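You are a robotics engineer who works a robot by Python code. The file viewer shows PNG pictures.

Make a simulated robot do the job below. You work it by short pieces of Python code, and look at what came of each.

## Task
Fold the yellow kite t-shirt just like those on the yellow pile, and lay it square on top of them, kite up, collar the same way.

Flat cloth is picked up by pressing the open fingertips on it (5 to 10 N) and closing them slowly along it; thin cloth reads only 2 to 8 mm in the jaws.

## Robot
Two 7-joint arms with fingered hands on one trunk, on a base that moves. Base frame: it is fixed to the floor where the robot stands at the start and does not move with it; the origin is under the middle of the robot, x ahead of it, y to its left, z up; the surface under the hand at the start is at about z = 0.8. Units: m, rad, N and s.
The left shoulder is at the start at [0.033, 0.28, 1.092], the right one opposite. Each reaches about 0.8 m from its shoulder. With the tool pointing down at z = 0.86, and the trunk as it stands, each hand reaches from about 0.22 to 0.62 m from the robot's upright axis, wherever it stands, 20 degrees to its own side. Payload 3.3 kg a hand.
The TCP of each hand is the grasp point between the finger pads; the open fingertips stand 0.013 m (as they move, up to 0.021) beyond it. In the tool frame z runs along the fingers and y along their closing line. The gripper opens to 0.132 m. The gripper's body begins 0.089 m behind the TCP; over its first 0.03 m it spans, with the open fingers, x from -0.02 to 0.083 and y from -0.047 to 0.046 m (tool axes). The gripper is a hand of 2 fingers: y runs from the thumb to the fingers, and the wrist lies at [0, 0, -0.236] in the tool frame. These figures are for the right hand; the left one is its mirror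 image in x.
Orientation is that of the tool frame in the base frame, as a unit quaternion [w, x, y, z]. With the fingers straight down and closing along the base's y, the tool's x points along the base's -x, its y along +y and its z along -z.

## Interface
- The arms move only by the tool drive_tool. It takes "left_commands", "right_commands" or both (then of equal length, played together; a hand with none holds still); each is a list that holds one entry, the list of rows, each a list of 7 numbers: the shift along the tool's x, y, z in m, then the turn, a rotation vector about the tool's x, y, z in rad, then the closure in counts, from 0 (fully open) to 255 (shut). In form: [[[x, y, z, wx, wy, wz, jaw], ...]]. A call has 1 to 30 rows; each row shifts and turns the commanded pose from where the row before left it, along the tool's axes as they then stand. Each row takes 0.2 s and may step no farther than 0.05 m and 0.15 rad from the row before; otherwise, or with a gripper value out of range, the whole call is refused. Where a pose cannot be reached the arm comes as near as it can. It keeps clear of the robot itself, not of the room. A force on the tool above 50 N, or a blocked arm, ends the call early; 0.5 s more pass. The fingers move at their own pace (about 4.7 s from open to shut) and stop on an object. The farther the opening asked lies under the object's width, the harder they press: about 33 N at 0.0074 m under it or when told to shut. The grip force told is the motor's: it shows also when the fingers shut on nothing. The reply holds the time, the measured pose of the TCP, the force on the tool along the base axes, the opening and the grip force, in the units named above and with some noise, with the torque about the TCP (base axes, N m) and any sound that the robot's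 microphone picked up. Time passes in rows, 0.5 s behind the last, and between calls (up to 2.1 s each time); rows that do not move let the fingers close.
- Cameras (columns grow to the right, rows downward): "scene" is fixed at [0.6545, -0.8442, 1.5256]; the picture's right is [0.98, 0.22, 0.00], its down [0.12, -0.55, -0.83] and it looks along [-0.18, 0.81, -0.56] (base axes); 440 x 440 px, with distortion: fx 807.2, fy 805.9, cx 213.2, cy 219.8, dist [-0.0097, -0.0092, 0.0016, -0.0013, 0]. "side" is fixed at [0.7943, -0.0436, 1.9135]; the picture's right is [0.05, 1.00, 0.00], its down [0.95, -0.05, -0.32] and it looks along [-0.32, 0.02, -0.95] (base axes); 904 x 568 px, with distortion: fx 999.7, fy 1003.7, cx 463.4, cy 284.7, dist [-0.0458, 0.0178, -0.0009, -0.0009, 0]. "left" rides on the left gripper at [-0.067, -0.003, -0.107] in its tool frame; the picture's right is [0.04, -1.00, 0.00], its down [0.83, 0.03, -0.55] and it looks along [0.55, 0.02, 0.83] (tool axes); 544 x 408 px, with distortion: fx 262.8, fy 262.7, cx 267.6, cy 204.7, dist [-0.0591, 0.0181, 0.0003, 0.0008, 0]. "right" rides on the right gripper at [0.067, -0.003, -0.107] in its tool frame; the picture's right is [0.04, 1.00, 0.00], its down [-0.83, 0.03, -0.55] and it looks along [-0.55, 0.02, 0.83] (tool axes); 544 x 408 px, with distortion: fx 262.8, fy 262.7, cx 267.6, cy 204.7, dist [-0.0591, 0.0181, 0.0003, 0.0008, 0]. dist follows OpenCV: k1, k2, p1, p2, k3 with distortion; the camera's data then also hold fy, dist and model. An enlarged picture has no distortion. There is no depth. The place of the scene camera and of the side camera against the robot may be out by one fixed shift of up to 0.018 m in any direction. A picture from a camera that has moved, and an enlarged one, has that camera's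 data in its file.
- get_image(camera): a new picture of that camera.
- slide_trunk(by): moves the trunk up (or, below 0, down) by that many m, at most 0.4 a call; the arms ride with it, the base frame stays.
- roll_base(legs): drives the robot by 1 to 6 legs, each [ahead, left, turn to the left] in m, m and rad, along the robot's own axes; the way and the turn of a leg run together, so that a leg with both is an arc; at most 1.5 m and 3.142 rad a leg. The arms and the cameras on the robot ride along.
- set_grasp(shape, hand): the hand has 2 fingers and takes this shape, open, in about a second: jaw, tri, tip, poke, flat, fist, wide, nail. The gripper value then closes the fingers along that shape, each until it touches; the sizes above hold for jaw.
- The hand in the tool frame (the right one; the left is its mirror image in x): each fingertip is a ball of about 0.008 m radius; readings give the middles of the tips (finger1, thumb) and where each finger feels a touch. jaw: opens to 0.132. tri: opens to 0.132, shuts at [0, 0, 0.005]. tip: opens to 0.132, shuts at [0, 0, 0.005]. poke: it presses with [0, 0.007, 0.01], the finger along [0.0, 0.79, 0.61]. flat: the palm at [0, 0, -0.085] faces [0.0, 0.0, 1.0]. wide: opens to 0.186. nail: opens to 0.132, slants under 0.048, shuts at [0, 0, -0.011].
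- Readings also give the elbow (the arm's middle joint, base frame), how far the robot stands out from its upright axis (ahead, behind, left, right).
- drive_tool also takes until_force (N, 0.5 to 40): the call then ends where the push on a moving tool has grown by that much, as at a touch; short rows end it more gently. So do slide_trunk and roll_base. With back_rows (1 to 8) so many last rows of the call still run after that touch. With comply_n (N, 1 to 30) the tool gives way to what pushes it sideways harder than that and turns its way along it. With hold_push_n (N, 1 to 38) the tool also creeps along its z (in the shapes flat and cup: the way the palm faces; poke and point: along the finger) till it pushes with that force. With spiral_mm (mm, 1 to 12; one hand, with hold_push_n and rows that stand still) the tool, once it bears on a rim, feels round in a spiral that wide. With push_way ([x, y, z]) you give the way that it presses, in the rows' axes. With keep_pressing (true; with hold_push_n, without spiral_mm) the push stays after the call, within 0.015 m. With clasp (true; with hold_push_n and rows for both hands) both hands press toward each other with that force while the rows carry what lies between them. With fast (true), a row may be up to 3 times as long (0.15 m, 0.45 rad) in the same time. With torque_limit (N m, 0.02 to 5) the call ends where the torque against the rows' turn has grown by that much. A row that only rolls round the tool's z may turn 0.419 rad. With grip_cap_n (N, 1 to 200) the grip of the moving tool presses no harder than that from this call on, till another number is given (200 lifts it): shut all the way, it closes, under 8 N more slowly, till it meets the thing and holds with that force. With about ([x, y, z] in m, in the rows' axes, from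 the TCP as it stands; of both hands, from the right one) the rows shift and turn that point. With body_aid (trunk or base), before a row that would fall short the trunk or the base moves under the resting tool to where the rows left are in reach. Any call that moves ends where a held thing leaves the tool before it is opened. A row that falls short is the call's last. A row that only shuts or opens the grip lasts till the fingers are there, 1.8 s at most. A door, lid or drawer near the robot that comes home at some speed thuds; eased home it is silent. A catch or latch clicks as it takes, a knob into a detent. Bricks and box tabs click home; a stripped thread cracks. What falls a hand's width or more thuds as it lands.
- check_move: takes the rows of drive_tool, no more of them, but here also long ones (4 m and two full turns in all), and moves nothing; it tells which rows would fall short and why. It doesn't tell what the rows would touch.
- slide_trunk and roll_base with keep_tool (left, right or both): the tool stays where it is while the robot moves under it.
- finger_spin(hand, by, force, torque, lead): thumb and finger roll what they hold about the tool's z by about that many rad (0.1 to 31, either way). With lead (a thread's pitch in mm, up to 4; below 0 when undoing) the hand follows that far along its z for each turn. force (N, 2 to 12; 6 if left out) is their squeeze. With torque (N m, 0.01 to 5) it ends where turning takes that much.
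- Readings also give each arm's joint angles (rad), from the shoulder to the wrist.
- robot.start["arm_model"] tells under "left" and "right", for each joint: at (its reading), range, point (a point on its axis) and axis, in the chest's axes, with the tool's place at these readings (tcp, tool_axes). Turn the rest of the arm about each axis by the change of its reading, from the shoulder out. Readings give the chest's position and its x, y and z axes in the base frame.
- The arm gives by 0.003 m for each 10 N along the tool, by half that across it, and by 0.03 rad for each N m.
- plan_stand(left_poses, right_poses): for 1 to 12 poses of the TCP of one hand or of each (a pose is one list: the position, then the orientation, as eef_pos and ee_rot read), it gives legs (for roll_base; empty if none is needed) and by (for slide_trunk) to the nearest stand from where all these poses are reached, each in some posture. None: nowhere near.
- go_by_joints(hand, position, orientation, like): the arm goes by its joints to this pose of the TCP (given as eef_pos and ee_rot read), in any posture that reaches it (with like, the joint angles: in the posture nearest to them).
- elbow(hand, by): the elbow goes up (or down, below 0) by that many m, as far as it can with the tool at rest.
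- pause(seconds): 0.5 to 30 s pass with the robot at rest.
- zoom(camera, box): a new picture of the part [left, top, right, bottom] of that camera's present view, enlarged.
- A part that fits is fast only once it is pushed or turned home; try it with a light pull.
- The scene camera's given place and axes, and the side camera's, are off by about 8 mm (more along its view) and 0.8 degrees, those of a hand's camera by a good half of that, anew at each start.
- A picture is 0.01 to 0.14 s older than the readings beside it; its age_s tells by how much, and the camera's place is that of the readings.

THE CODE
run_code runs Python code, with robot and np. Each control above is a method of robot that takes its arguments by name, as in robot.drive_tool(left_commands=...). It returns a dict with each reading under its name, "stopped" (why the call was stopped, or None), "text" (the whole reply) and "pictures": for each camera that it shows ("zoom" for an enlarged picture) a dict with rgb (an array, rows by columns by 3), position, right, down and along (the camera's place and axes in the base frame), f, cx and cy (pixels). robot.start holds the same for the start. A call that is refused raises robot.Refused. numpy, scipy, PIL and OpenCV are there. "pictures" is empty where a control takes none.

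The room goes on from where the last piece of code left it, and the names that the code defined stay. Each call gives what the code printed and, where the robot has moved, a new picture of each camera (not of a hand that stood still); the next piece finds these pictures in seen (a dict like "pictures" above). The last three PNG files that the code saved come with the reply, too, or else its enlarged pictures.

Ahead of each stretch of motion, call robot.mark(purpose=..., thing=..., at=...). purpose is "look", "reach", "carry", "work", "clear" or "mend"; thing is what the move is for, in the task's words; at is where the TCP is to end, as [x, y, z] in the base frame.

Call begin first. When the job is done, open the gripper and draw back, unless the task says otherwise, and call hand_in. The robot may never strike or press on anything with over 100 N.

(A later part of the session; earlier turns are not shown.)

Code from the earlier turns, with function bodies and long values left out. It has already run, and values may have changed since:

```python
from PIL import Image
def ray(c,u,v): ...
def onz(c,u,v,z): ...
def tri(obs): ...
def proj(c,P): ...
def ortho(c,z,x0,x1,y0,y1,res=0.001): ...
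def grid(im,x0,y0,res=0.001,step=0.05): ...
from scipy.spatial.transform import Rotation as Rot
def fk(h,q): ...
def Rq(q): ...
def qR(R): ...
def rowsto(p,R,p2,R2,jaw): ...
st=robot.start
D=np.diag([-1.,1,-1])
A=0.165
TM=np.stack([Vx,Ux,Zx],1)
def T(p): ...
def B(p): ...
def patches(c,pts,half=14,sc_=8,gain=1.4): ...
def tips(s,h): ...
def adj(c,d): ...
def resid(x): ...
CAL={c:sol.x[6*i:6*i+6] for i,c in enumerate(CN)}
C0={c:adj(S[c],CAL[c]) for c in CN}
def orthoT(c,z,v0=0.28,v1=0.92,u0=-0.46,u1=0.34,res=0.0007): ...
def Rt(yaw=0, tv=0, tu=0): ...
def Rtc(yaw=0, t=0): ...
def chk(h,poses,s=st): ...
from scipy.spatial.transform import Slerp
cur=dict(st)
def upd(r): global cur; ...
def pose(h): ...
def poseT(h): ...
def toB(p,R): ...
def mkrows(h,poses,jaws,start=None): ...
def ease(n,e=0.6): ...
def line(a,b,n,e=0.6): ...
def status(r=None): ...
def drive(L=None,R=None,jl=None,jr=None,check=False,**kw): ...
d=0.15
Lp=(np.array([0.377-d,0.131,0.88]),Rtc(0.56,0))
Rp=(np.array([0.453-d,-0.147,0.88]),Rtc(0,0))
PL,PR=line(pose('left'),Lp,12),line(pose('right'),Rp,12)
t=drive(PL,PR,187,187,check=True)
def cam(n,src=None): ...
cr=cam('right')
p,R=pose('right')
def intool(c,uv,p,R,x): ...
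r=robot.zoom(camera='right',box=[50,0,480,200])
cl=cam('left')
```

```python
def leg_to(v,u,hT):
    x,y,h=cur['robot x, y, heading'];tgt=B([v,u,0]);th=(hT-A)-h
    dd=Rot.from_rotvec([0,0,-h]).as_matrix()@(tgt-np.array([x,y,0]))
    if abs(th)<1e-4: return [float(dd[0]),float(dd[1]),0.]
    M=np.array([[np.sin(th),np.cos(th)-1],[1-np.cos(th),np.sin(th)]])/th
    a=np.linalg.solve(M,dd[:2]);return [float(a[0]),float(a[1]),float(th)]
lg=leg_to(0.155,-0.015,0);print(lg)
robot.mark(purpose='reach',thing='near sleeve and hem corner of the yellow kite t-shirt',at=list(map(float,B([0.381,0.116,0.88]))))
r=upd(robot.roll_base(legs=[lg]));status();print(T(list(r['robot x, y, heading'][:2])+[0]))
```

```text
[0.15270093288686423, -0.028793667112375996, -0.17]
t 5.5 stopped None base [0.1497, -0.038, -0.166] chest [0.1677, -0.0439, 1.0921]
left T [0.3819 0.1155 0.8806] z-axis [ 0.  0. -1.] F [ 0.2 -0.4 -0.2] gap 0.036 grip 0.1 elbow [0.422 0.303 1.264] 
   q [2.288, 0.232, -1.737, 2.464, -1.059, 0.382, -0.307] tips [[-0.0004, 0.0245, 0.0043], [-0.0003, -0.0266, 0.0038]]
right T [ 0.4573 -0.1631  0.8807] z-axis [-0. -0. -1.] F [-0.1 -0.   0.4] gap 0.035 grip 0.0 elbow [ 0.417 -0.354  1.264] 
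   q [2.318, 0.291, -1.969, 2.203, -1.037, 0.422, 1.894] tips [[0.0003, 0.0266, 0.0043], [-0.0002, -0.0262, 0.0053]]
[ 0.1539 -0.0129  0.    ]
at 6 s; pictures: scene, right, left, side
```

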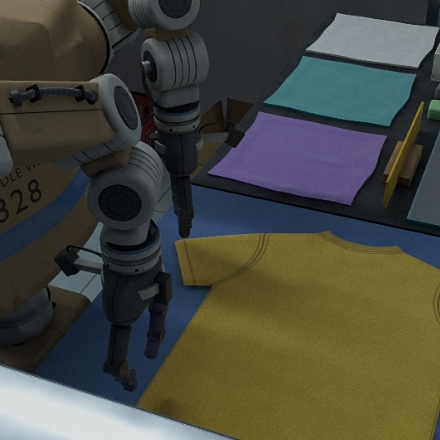

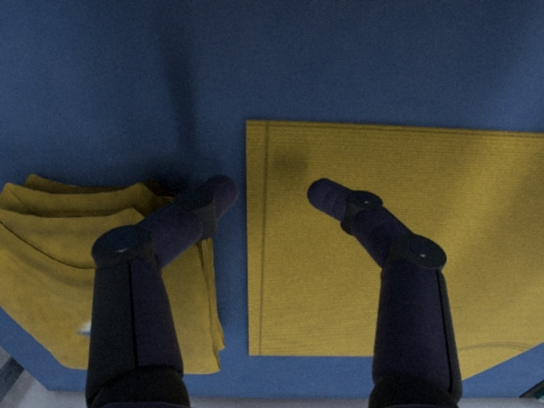

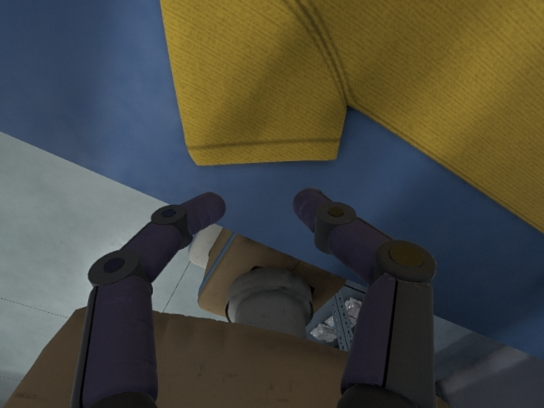

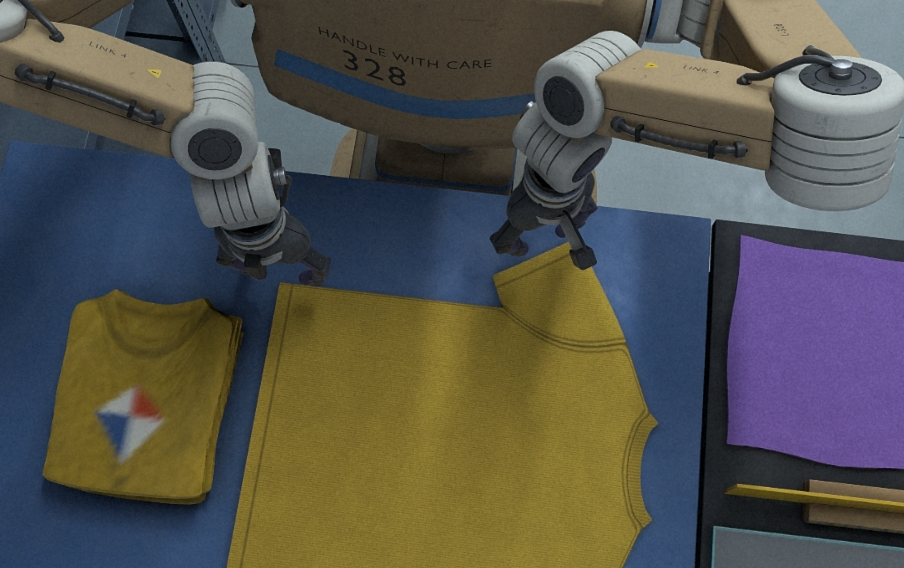

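```python
cr,cl=cam('right'),cam('left')
print('hemN',T(onz(cr,245.5,120,0.802)),'hemF',T(onz(cr,248,355,0.802)))
print('slvNo',T(onz(cl,197,165,0.802)),'slvNi',T(onz(cl,336.5,159,0.802)),'pit',T(onz(cl,347,106,0.802)))
cs=cam('side')
for h in('left','right'):
    for t in tips(cur,h): print(h,T(t),proj(cs,t))
print(tri([(cr,245.5,120),(C0['right'],204.7,124.2),(C0['side'],279.5,281.5)]))
```

```text
hemN [ 0.4427 -0.1815  0.802 ] hemF [ 0.7701 -0.182   0.802 ]
slvNo [0.3466 0.1554 0.802 ] slvNi [0.4029 0.0642 0.802 ] pit [0.4381 0.0816 0.802 ]
left [0.3694 0.1366 0.8763] [[560.8914 231.6127]]
left [0.3962 0.093  0.8768] [[519.579  249.4952]]
right [ 0.457  -0.1365  0.8764] [[305.3311 277.7659]]
right [ 0.4575 -0.1893  0.8754] [[258.0634 272.9461]]
(array([ 0.4059, -0.2513,  0.8033]), [0.0007, 0.0006, 0.0003])
at 6 s; pictures: none, as the robot has not moved
```

```python
Lg=(np.array([0.377,0.131,0.820]),Rtc(0.555,0));Rg=(np.array([0.4545,-0.147,0.820]),Rtc(0,0))
robot.mark(purpose='reach',thing='near sleeve and hem corner of the yellow kite t-shirt',at=list(map(float,B([0.377,0.131,0.812]))))
r=drive(line(pose('left'),toB(*Lg),5),line(pose('right'),toB(*Rg),5),187,187);status()
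def pinch_rows(j0,shift_y=0.,npress=5,nclose=12,nend=2):
    rows=[[0,0,0,0,0,0,j0] for _ in range(npress)]
    for i in range(nclose): rows.append([0,shift_y/nclose,0,0,0,0,j0+(255-j0)*(i+1)/nclose])
    return rows+[[0,0,0,0,0,0,255] for _ in range(nend)]
r=upd(robot.drive_tool(left_commands=[pinch_rows(187)],right_commands=[pinch_rows(187,0.012)],hold_push_n=7));print(r['text']);status()
```

```text
t 7.0 stopped None base [0.1496, -0.038, -0.166] chest [0.1675, -0.0437, 1.0914]
left T [0.3765 0.1312 0.8203] z-axis [ 0.  0. -1.] F [ 0.  -0.3  0.1] gap 0.036 grip 0.0 elbow [0.447 0.29  1.227] 
   q [2.152, 0.182, -1.906, 2.522, -1.033, 0.115, -0.302] tips [[-0.0004, 0.0245, 0.0043], [-0.0003, -0.0266, 0.0038]]
right T [ 0.4541 -0.1469  0.8201] z-axis [-0. -0. -1.] F [-0.1  0.4  0.5] gap 0.035 grip 0.1 elbow [ 0.447 -0.327  1.224] 
   q [2.15, 0.192, -2.025, 2.178, -1.009, 0.23, 1.932] tips [[0.0003, 0.0266, 0.0043], [-0.0002, -0.0262, 0.0053]]
time_s: 11.1
left_eef_pos: [0.3936, 0.0671, 0.8128]
left_ee_rot: [0.001, -0.192, 0.981, -0.001]
left_contact_force: [0.7, -0.9, 6.5]
left_mean force: [0.84, -1.09, 6.95]
left_moment: [-0.05, 0.01, 0.01]
left_finger_gap: 0.0112
left_gripper_force: 33.0
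left_shape: jaw
left_fingertips: [[-0.0001, 0.0066, 0.0018], [-0.0005, -0.0087, 0.0023]]
left_joint angles: [2.124, 0.175, -1.923, 2.513, -1.038, 0.082, -0.309]
left_elbow: [0.492, 0.21, 1.219]
right_eef_pos: [0.4258, -0.208, 0.8124]
right_ee_rot: [-0.001, 0.083, 0.997, -0.001]
right_contact_force: [-0.5, -1.5, 7.7]
right_mean force: [-0.64, -1.1, 6.33]
right_moment: [-0.1, -0.07, 0.0]
right_finger_gap: 0.0129
right_gripper_force: 32.9
right_shape: jaw
right_fingertips: [[0.0001, 0.0064, 0.0019], [0.0, -0.0084, 0.0011]]
right_joint angles: [2.121, 0.15, -2.019, 2.143, -1.012, 0.216, 1.944]
right_elbow: [0.394, -0.384, 1.217]
left joints allow a turn about the tool's z of: [2.618, -3.316]
right joints allow a turn about the tool's z of: [1.047, -5.061]
trunk travel left (down, up): [-0.374, 0.387]
robot x, y, heading: [0.1496, -0.038, -0.166]
stands out: [0.37, 0.28, 0.38, 0.37]
chest position: [0.1671, -0.0439, 1.0914]
chest axes: [[0.9838, -0.1659, -0.0675], [0.1663, 0.9861, 0.0002], [0.0666, -0.0115, 0.9977]]
t 11.1 stopped None base [0.1496, -0.038, -0.166] chest [0.1671, -0.0439, 1.0914]
left T [0.3772 0.1308 0.8128] z-axis [ 0. -0. -1.] F [ 0.8 -0.8  6.5] gap 0.0112 grip 33.0 elbow [0.451 0.288 1.219] 
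   q [2.124, 0.175, -1.923, 2.513, -1.038, 0.082, -0.309] tips [[-0.0001, 0.0066, 0.0018], [-0.0005, -0.0087, 0.0023]]
right T [ 0.4542 -0.1352  0.8124] z-axis [-0. -0. -1.] F [-0.2 -1.6  7.7] gap 0.0129 grip 32.9 elbow [ 0.452 -0.314  1.217] 
   q [2.121, 0.15, -2.019, 2.143, -1.012, 0.216, 1.944] tips [[0.0001, 0.0064, 0.0019], [0.0, -0.0084, 0.0011]]
at 11 s; pictures: scene, right, left, side
```

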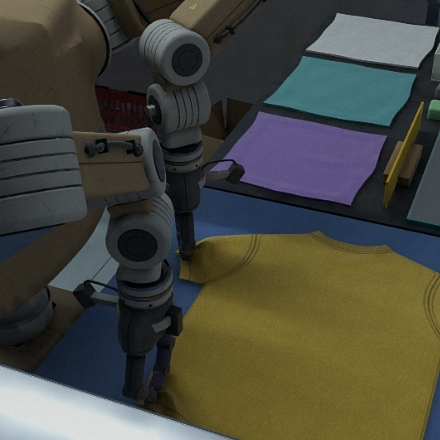

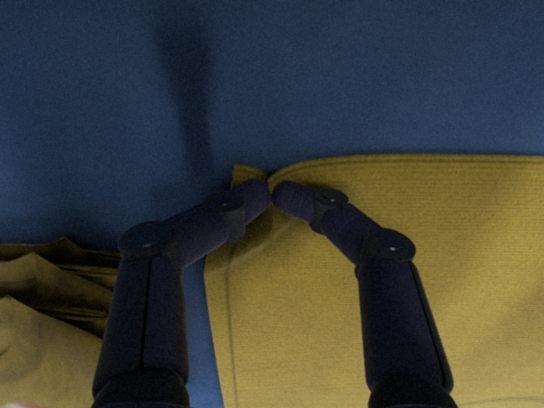

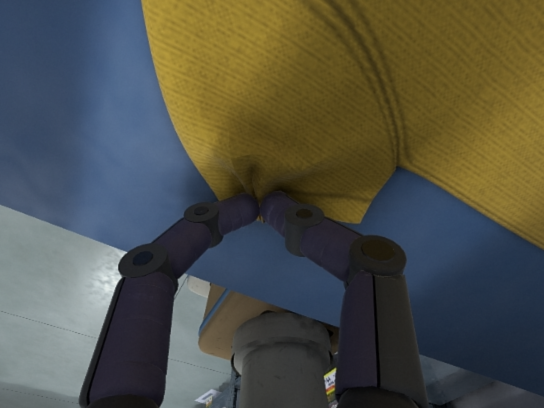

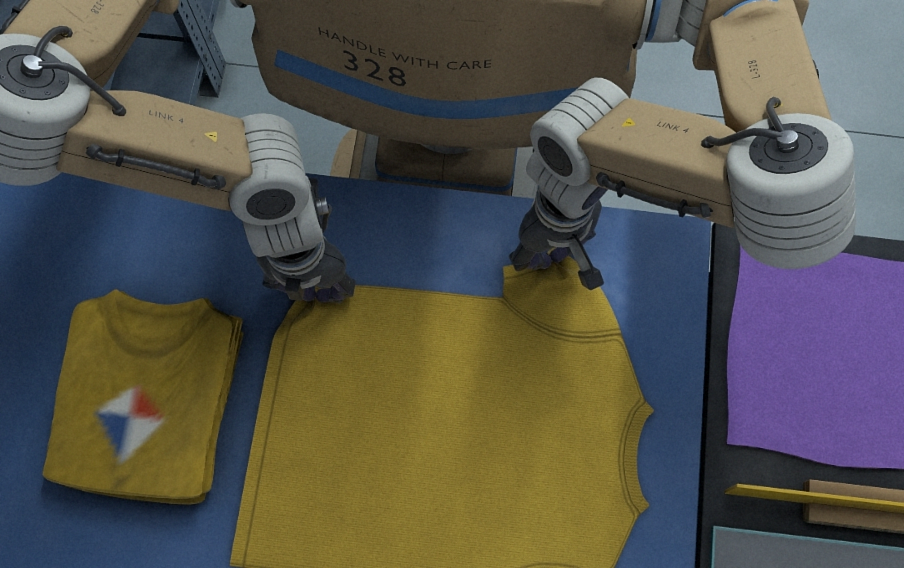

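```python
def zoomsave(camn,box,fn,gain=1.3,size=None):
    r=robot.zoom(camera=camn,box=box);z=r['pictures']['zoom']
    im=Image.fromarray(np.clip(z['rgb']*gain,0,255).astype(np.uint8))
    if size: im=im.resize(size,Image.LANCZOS)
    if fn: im.save(fn)
    return np.array(im)
a=zoomsave('right',[200,130,360,250],None,1.8);b=zoomsave('left',[180,130,340,250],None,1.8)
c=zoomsave('scene',[110,350,200,440],None,2.0,(544,544));e=zoomsave('scene',[160,215,250,305],None,2.0,(544,544))
Image.fromarray(np.vstack([np.hstack([a[:408,:544],b[:408,:544]]),np.hstack([c,e])])).save('z1.png')
Image.fromarray(orthoT(cam('side'),0.802)).save('o1.png');Image.fromarray(orthoT(cam('scene'),0.802)).save('o2.png')
```

```text
at 11 s; pictures: z1.png, o1.png, o2.png
```

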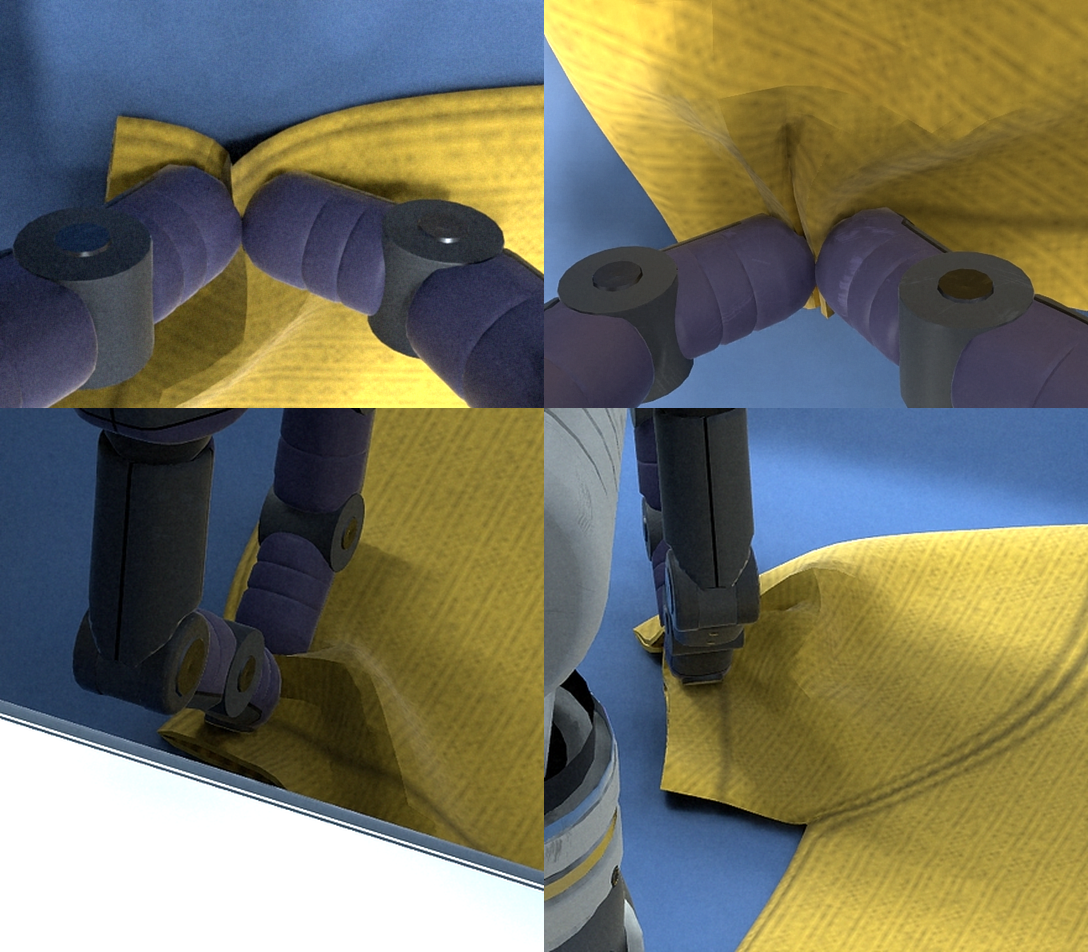

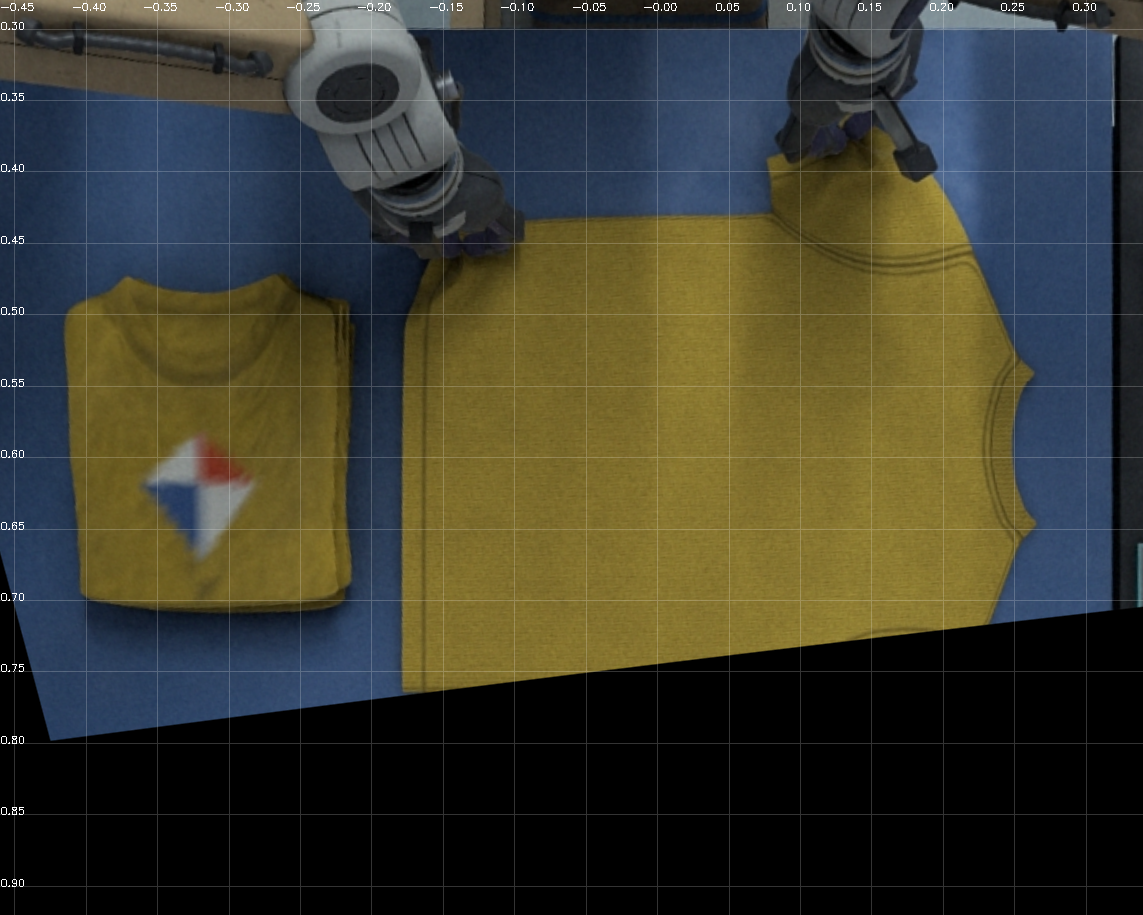

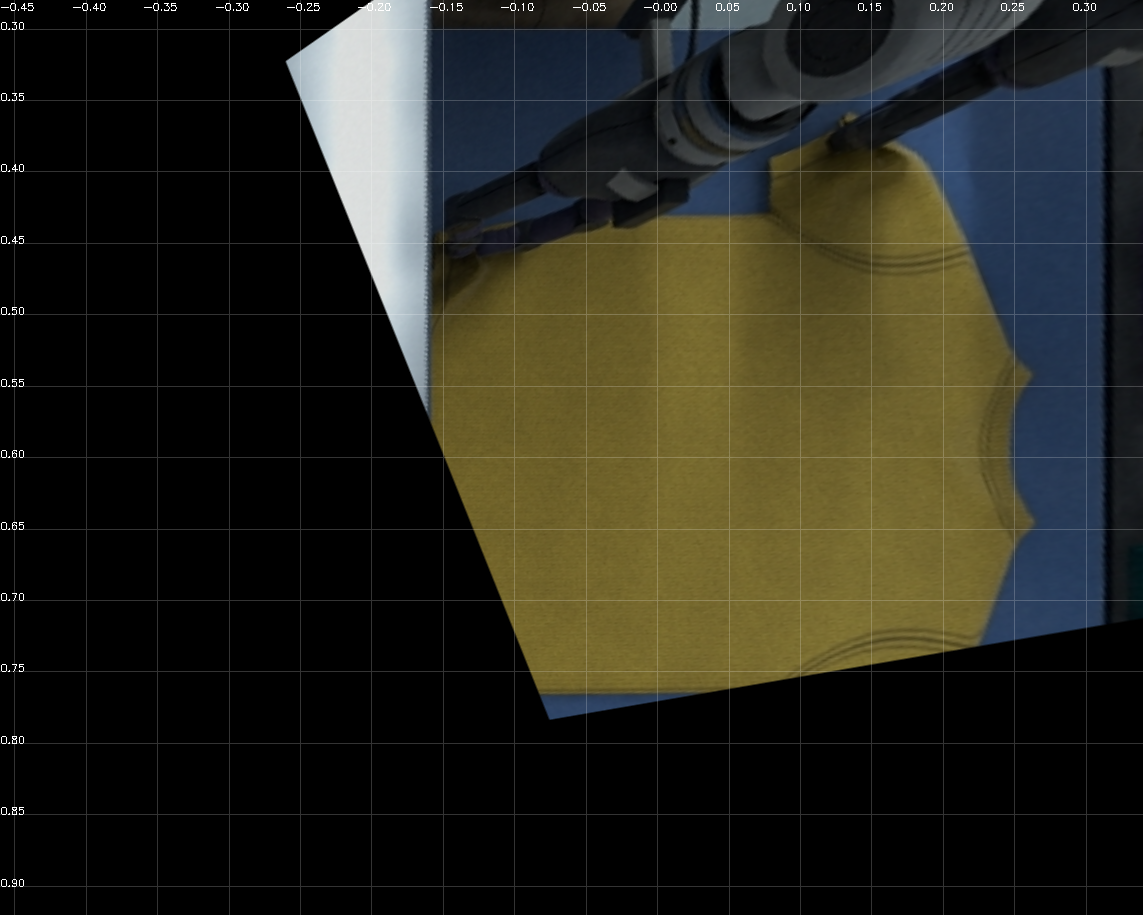

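```python
def arc(p0,vf,r1,h,u1,th1,n,yaw0,yaw1,t0,t1,th0=0,z0=0.813):
    out=[];r0=vf-p0[0];sg=np.sign(r0);r0=abs(r0)
    for s in ease(n,0.5):
        th=th0+(th1-th0)*s;f=th/th1
        r_=r0+(r1-r0)*f
        p=np.array([vf-sg*r_*np.cos(th),p0[1]+(u1-p0[1])*f,z0+h*np.sin(th)])
        out.append(toB(p,Rtc(yaw0+(yaw1-yaw0)*f,t0+(t1-t0)*f)))
    return out
th=np.radians(140)
PL=arc(poseT('left')[0],0.507,0.122,0.122,0.133,th,16,0.555,-0.35,0,-0.25)
PR=arc(poseT('right')[0],0.513,0.052,0.062,-0.138,th,16,0,0,0,-0.5)
t=drive(PL,PR,255,255,check=True)
if 'short' not in t:
    robot.mark(purpose='work',thing='near side of the yellow kite t-shirt',at=list(map(float,PL[-1][0])))
    r=drive(PL,PR,255,255);status()
```

```text
right hand would fall short: row 16 (row 16: joint 3 at its end (1 is at the shoulder); short by 0.005 m and 0.017 rad; the last pose is in reach with the trunk moved by -0.05 m; with body_aid the robot looks for a place from which the rows are in reach)
left fingertips at the last pose, as now bent (base frame): [[0.617, 0.04, 0.887], [0.609, 0.026, 0.887]]
right fingertips at the last pose, as now bent (base frame): [[0.523, -0.219, 0.849], [0.52, -0.235, 0.85]]
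at 11 s; pictures: scene, side
```

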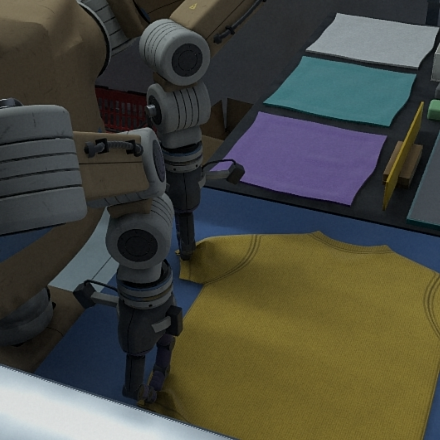

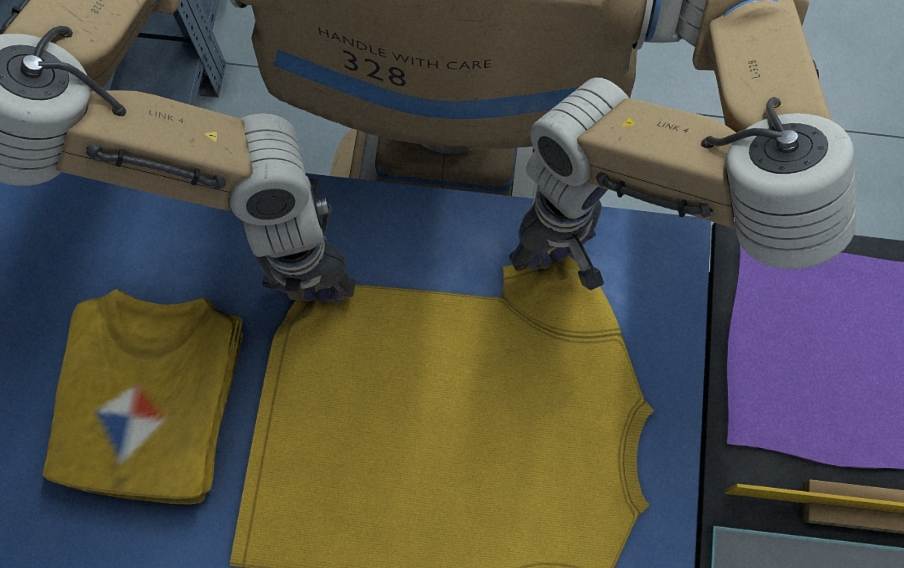

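```python
PL=arc(poseT('left')[0],0.507,0.122,0.122,0.133,th,16,0.555,-0.35,0,-0.2)
PR=arc(poseT('right')[0],0.513,0.052,0.062,-0.138,th,16,0,0,0,-0.36)
t=drive(PL,PR,255,255,check=True)
if 'short' not in t:
    robot.mark(purpose='work',thing='near side of the yellow kite t-shirt',at=list(map(float,PL[-1][0])))
    r=drive(PL,PR,255,255);status()
```

```text
every row is in reach
left fingertips at the last pose, as now bent (base frame): [[0.617, 0.04, 0.887], [0.609, 0.026, 0.887]]
right fingertips at the last pose, as now bent (base frame): [[0.523, -0.22, 0.849], [0.52, -0.235, 0.85]]
t 15.5 stopped None base [0.1496, -0.038, -0.166] chest [0.1686, -0.0439, 1.0923]
left T [0.6001 0.1345 0.8887] z-axis [-0.18  0.07 -0.98] F [0.2 0.2 0.2] gap 0.0109 grip 32.7 elbow [0.442 0.213 1.229] 
   q [2.208, -0.117, -2.454, 1.162, -1.066, 1.028, -2.311] tips [[-0.0001, 0.0066, 0.0018], [-0.0005, -0.0087, 0.0023]]
right T [ 0.5525 -0.1382  0.8507] z-axis [-0.35  0.   -0.94] F [-0.5  0.3  0.3] gap 0.0129 grip 32.8 elbow [ 0.456 -0.248  1.199] 
   q [2.084, -0.096, -2.347, 1.187, -1.1, 1.042, 1.204] tips [[0.0001, 0.0064, 0.0019], [0.0, -0.0084, 0.0011]]
at 16 s; pictures: scene, right, left, side
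```

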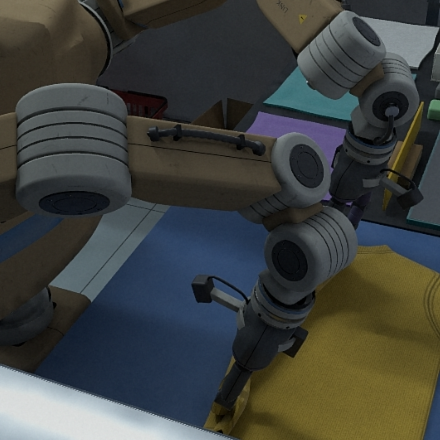

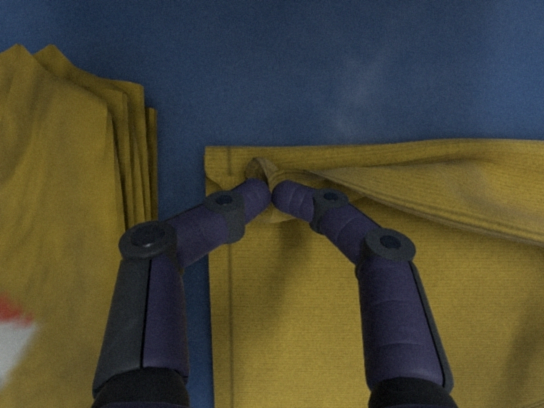

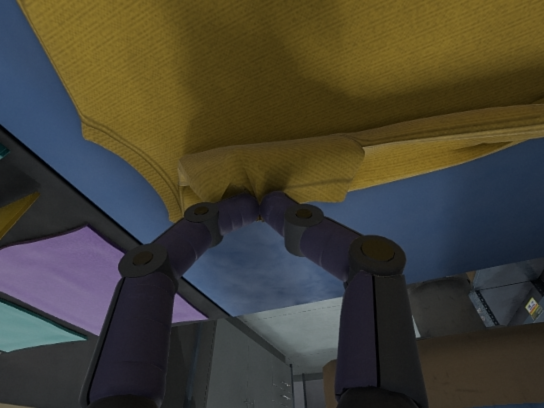

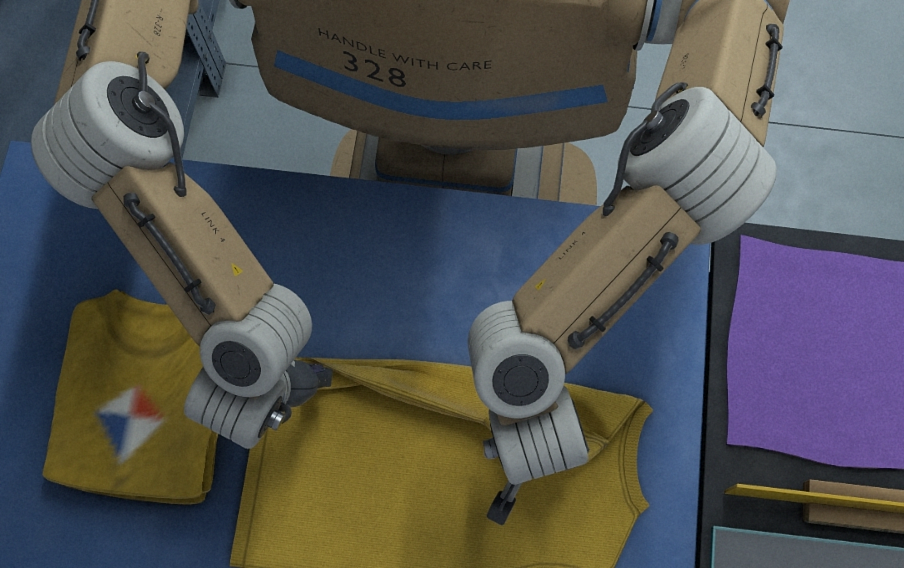

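```python
Image.fromarray(orthoT(cam('side'),0.806,0.42,0.8,-0.25,0.33,0.0005)).save('o1.png');Image.fromarray(orthoT(cam('right'),0.806,0.42,0.8,-0.25,0.33,0.0005)).save('o2.png')
a=zoomsave('right',[180,110,420,290],None,1.6);b=zoomsave('left',[140,100,400,280],None,1.6)
c=zoomsave('scene',[180,340,280,440],None,2.0,(544,544));e=zoomsave('side',[540,360,680,500],None,1.5,(544,544))
Image.fromarray(np.vstack([np.hstack([a[:408,:544],b[:408,:544]]),np.hstack([c,e])])).save('z1.png')
```

```text
at 16 s; pictures: o1.png, o2.png, z1.png
```

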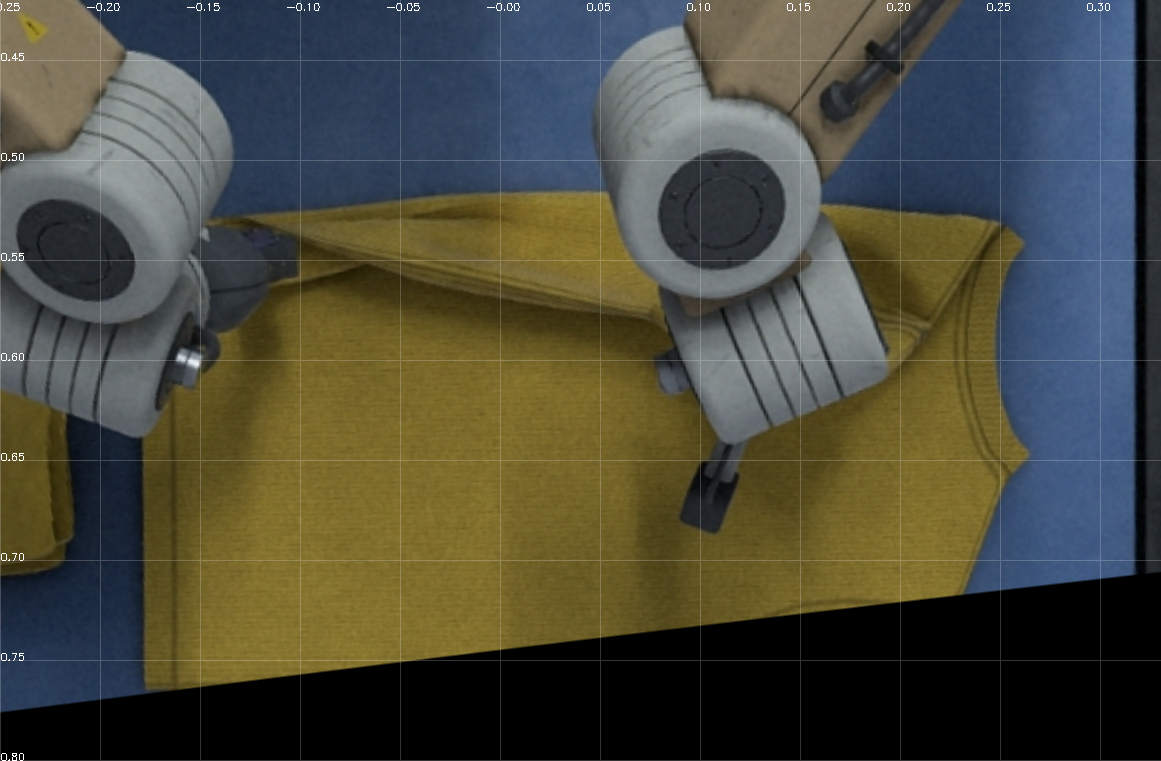

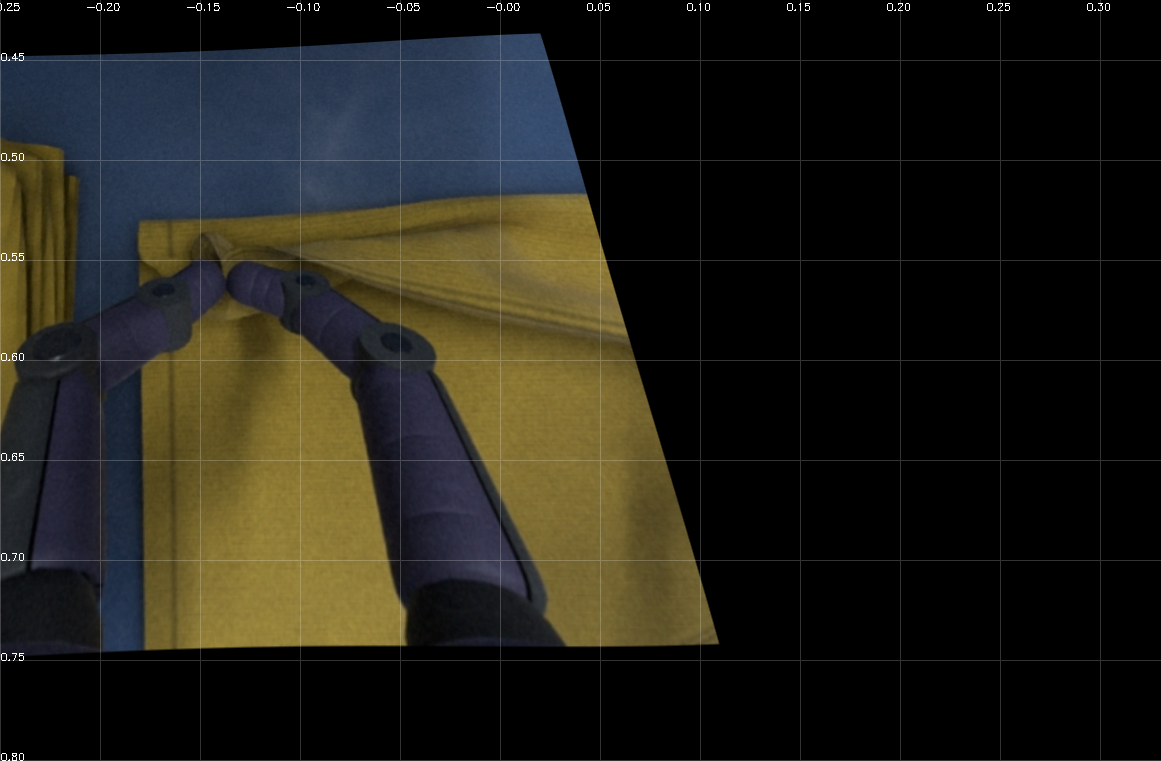

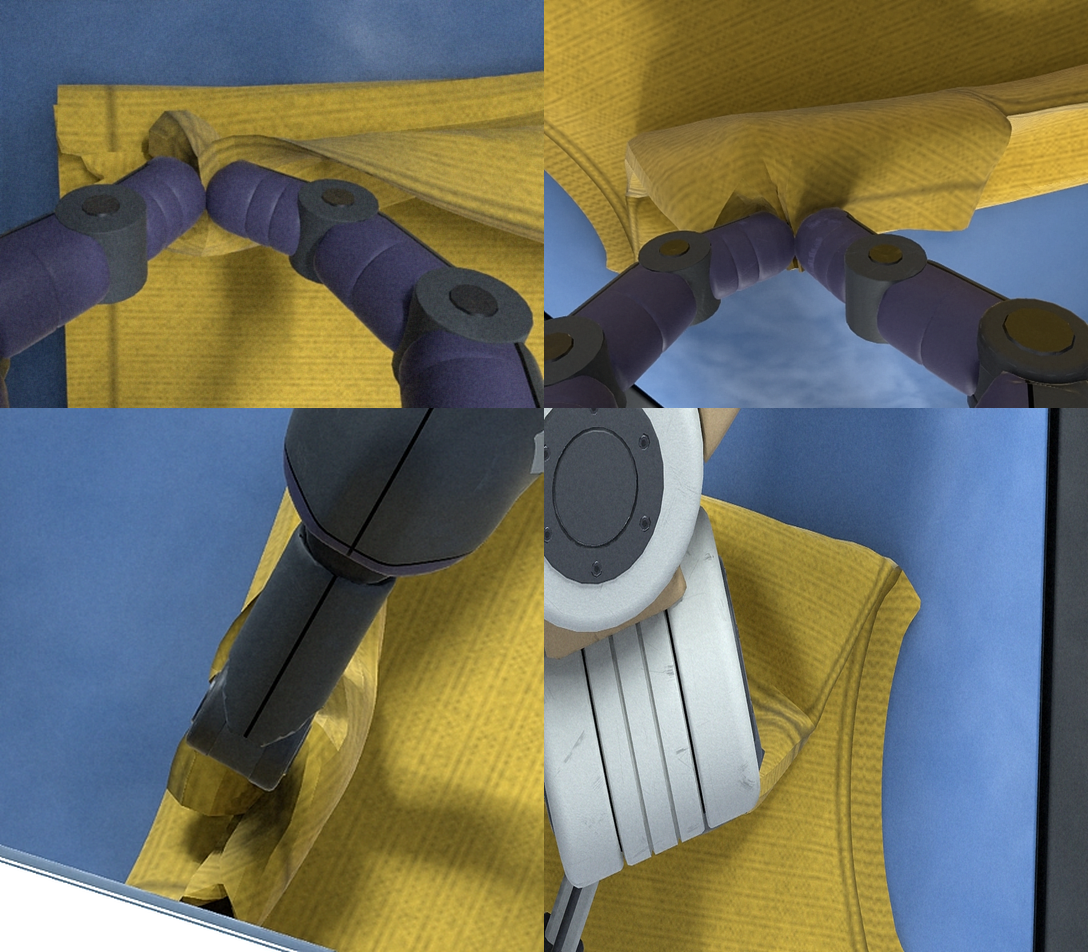

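```python
PL=line(pose('left'),toB([0.583,0.135,0.868],Rtc(-0.1,-0.33)),5);PR=line(pose('right'),toB([0.537,-0.140,0.847],Rtc(0,-0.48)),5)
t=drive(PL,PR,255,255,check=True)
if 'short' not in t:
    robot.mark(purpose='work',thing='near side of the yellow kite t-shirt',at=list(map(float,PL[-1][0])))
    r=drive(PL,PR,255,255);status()
    P=r['pictures']
    Image.fromarray(np.vstack([orthoT(cam('side',P),0.806,0.45,0.72,-0.25,0.33,0.0005),orthoT(cam('right',P),0.806,0.45,0.65,-0.25,0.33,0.0005)])).save('o1.png')
    a=zoomsave('right',[180,110,420,290],None,1.6);b=zoomsave('left',[140,100,400,280],None,1.6)
    c=zoomsave('scene',[170,340,270,440],None,2.0,(544,544));e=zoomsave('scene',[260,200,400,340],None,1.5,(544,544))
    Image.fromarray(np.vstack([np.hstack([a[:408,:544],b[:408,:544]]),np.hstack([c,e])])).save('z1.png')
```

```text
every row is in reach
left fingertips at the last pose, as now bent (base frame): [[0.598, 0.044, 0.866], [0.594, 0.029, 0.866]]
right fingertips at the last pose, as now bent (base frame): [[0.507, -0.219, 0.846], [0.505, -0.234, 0.847]]
t 17.3 stopped None base [0.1496, -0.038, -0.166] chest [0.1688, -0.0437, 1.0923]
left T [0.5826 0.1351 0.868 ] z-axis [-0.32  0.03 -0.95] F [0.  0.4 0.2] gap 0.0109 grip 32.9 elbow [0.454 0.2   1.196] 
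   q [2.087, -0.164, -2.506, 0.998, -1.19, 1.178, -2.246] tips [[-0.0001, 0.0066, 0.0018], [-0.0005, -0.0087, 0.0023]]
right T [ 0.5372 -0.1397  0.8475] z-axis [-0.47  0.   -0.88] F [0.3 0.4 0.6] gap 0.0129 grip 33.2 elbow [ 0.457 -0.229  1.185] 
   q [2.047, -0.173, -2.48, 1.084, -1.084, 1.246, 1.134] tips [[0.0001, 0.0064, 0.0019], [0.0, -0.0084, 0.0011]]
at 17 s; pictures: scene, right, left, side, o1.png, z1.png
```

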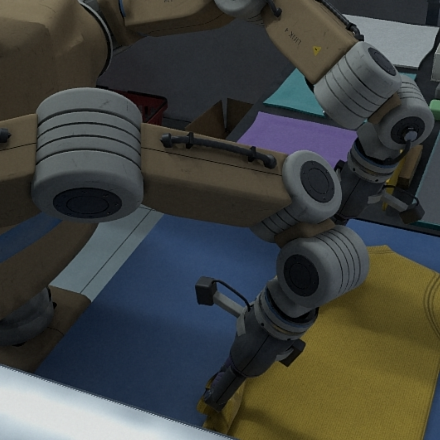

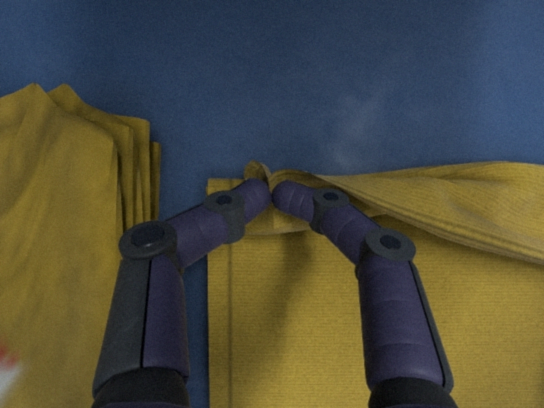

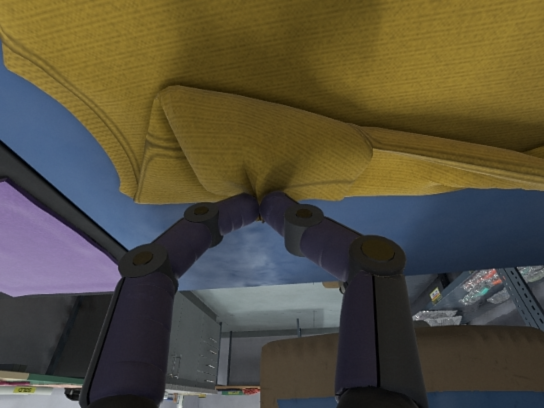

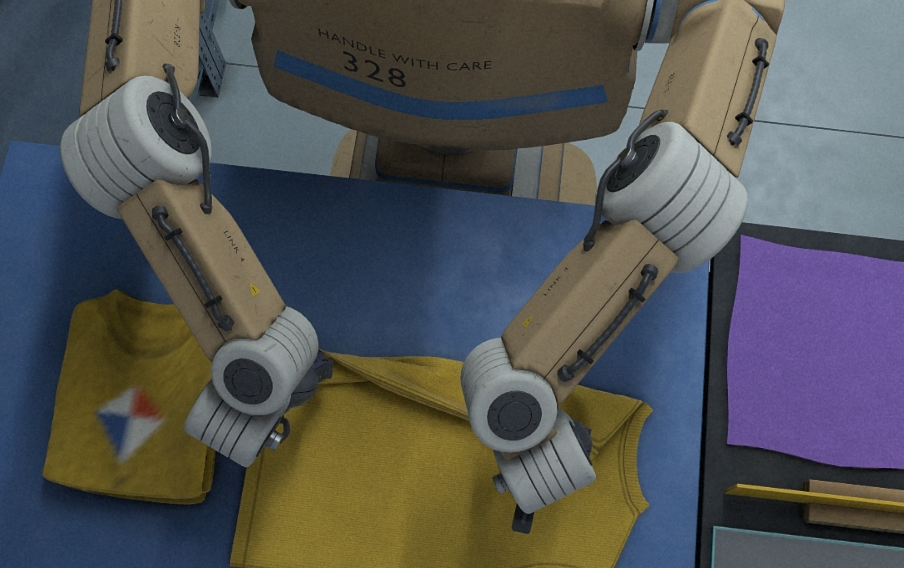

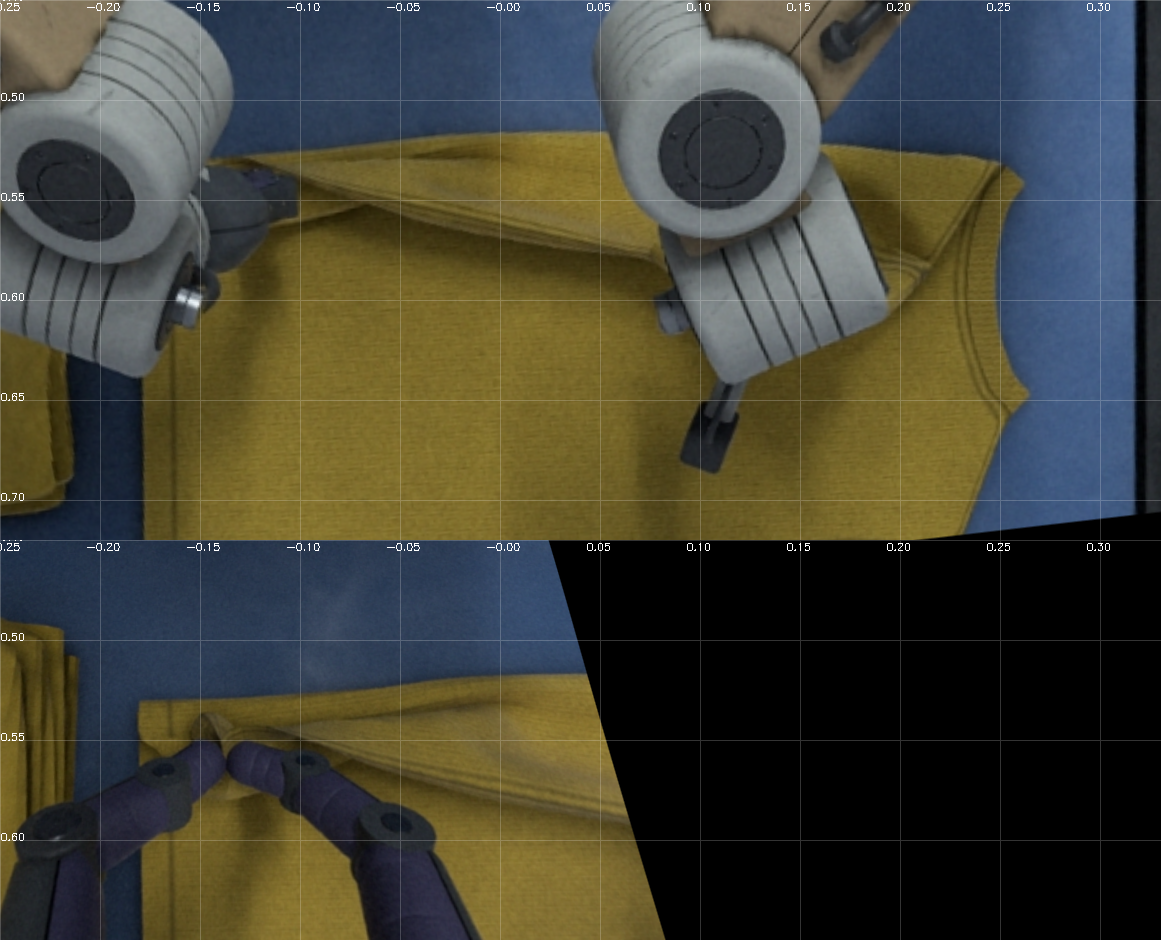

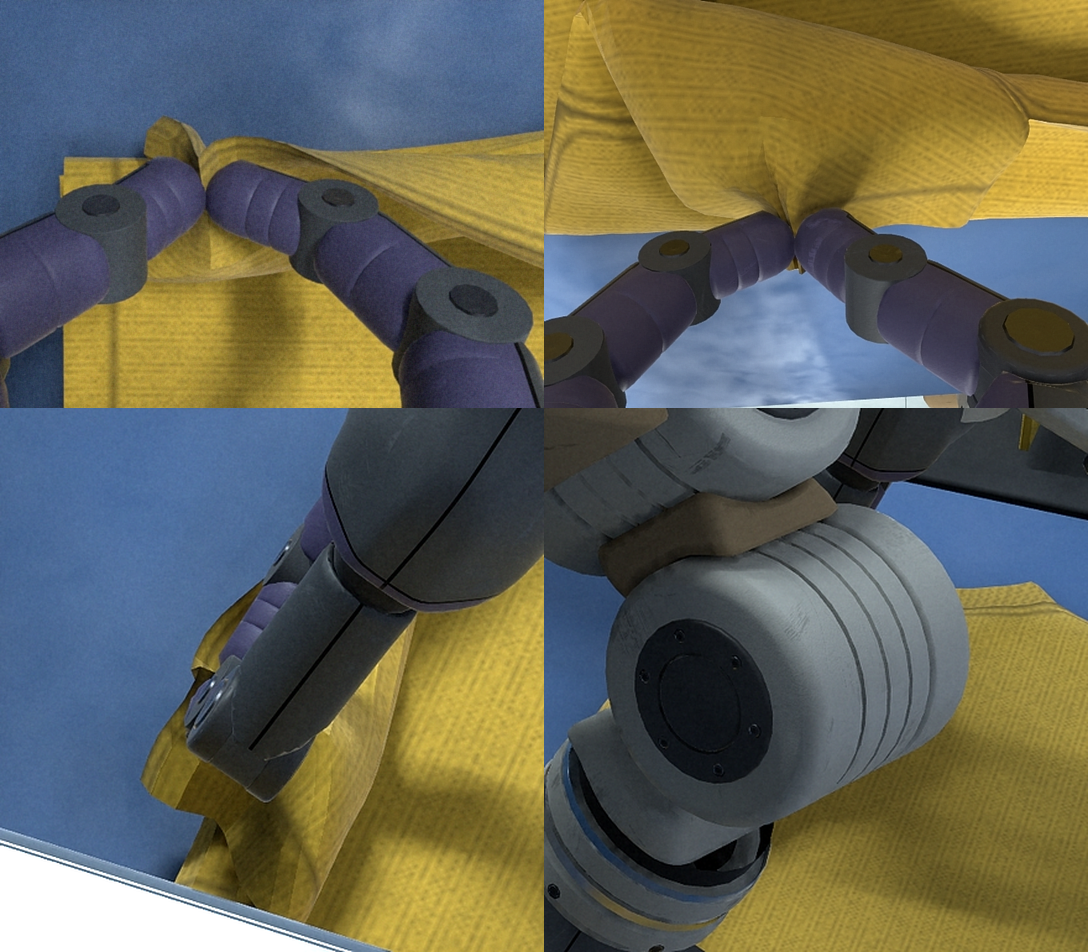

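```python
def fresh(n): return adj(robot.get_image(camera=n)['pictures'][n],CAL[n])
cs,cr,cl,cc=cam('side'),cam('right'),cam('left'),cam('scene')
Image.fromarray(np.vstack([orthoT(c,0.806,0.47,0.68,-0.25,0.33,0.0005) for c in (cs,cr,cl)])).save('o1.png')
a=zoomsave('left',[90,40,410,280],'z1.png',1.5,(1088,816))
a=zoomsave('side',[300,330,490,450],'z2.png',1.5)
```

```text
at 17 s; pictures: o1.png, z1.png, z2.png
```

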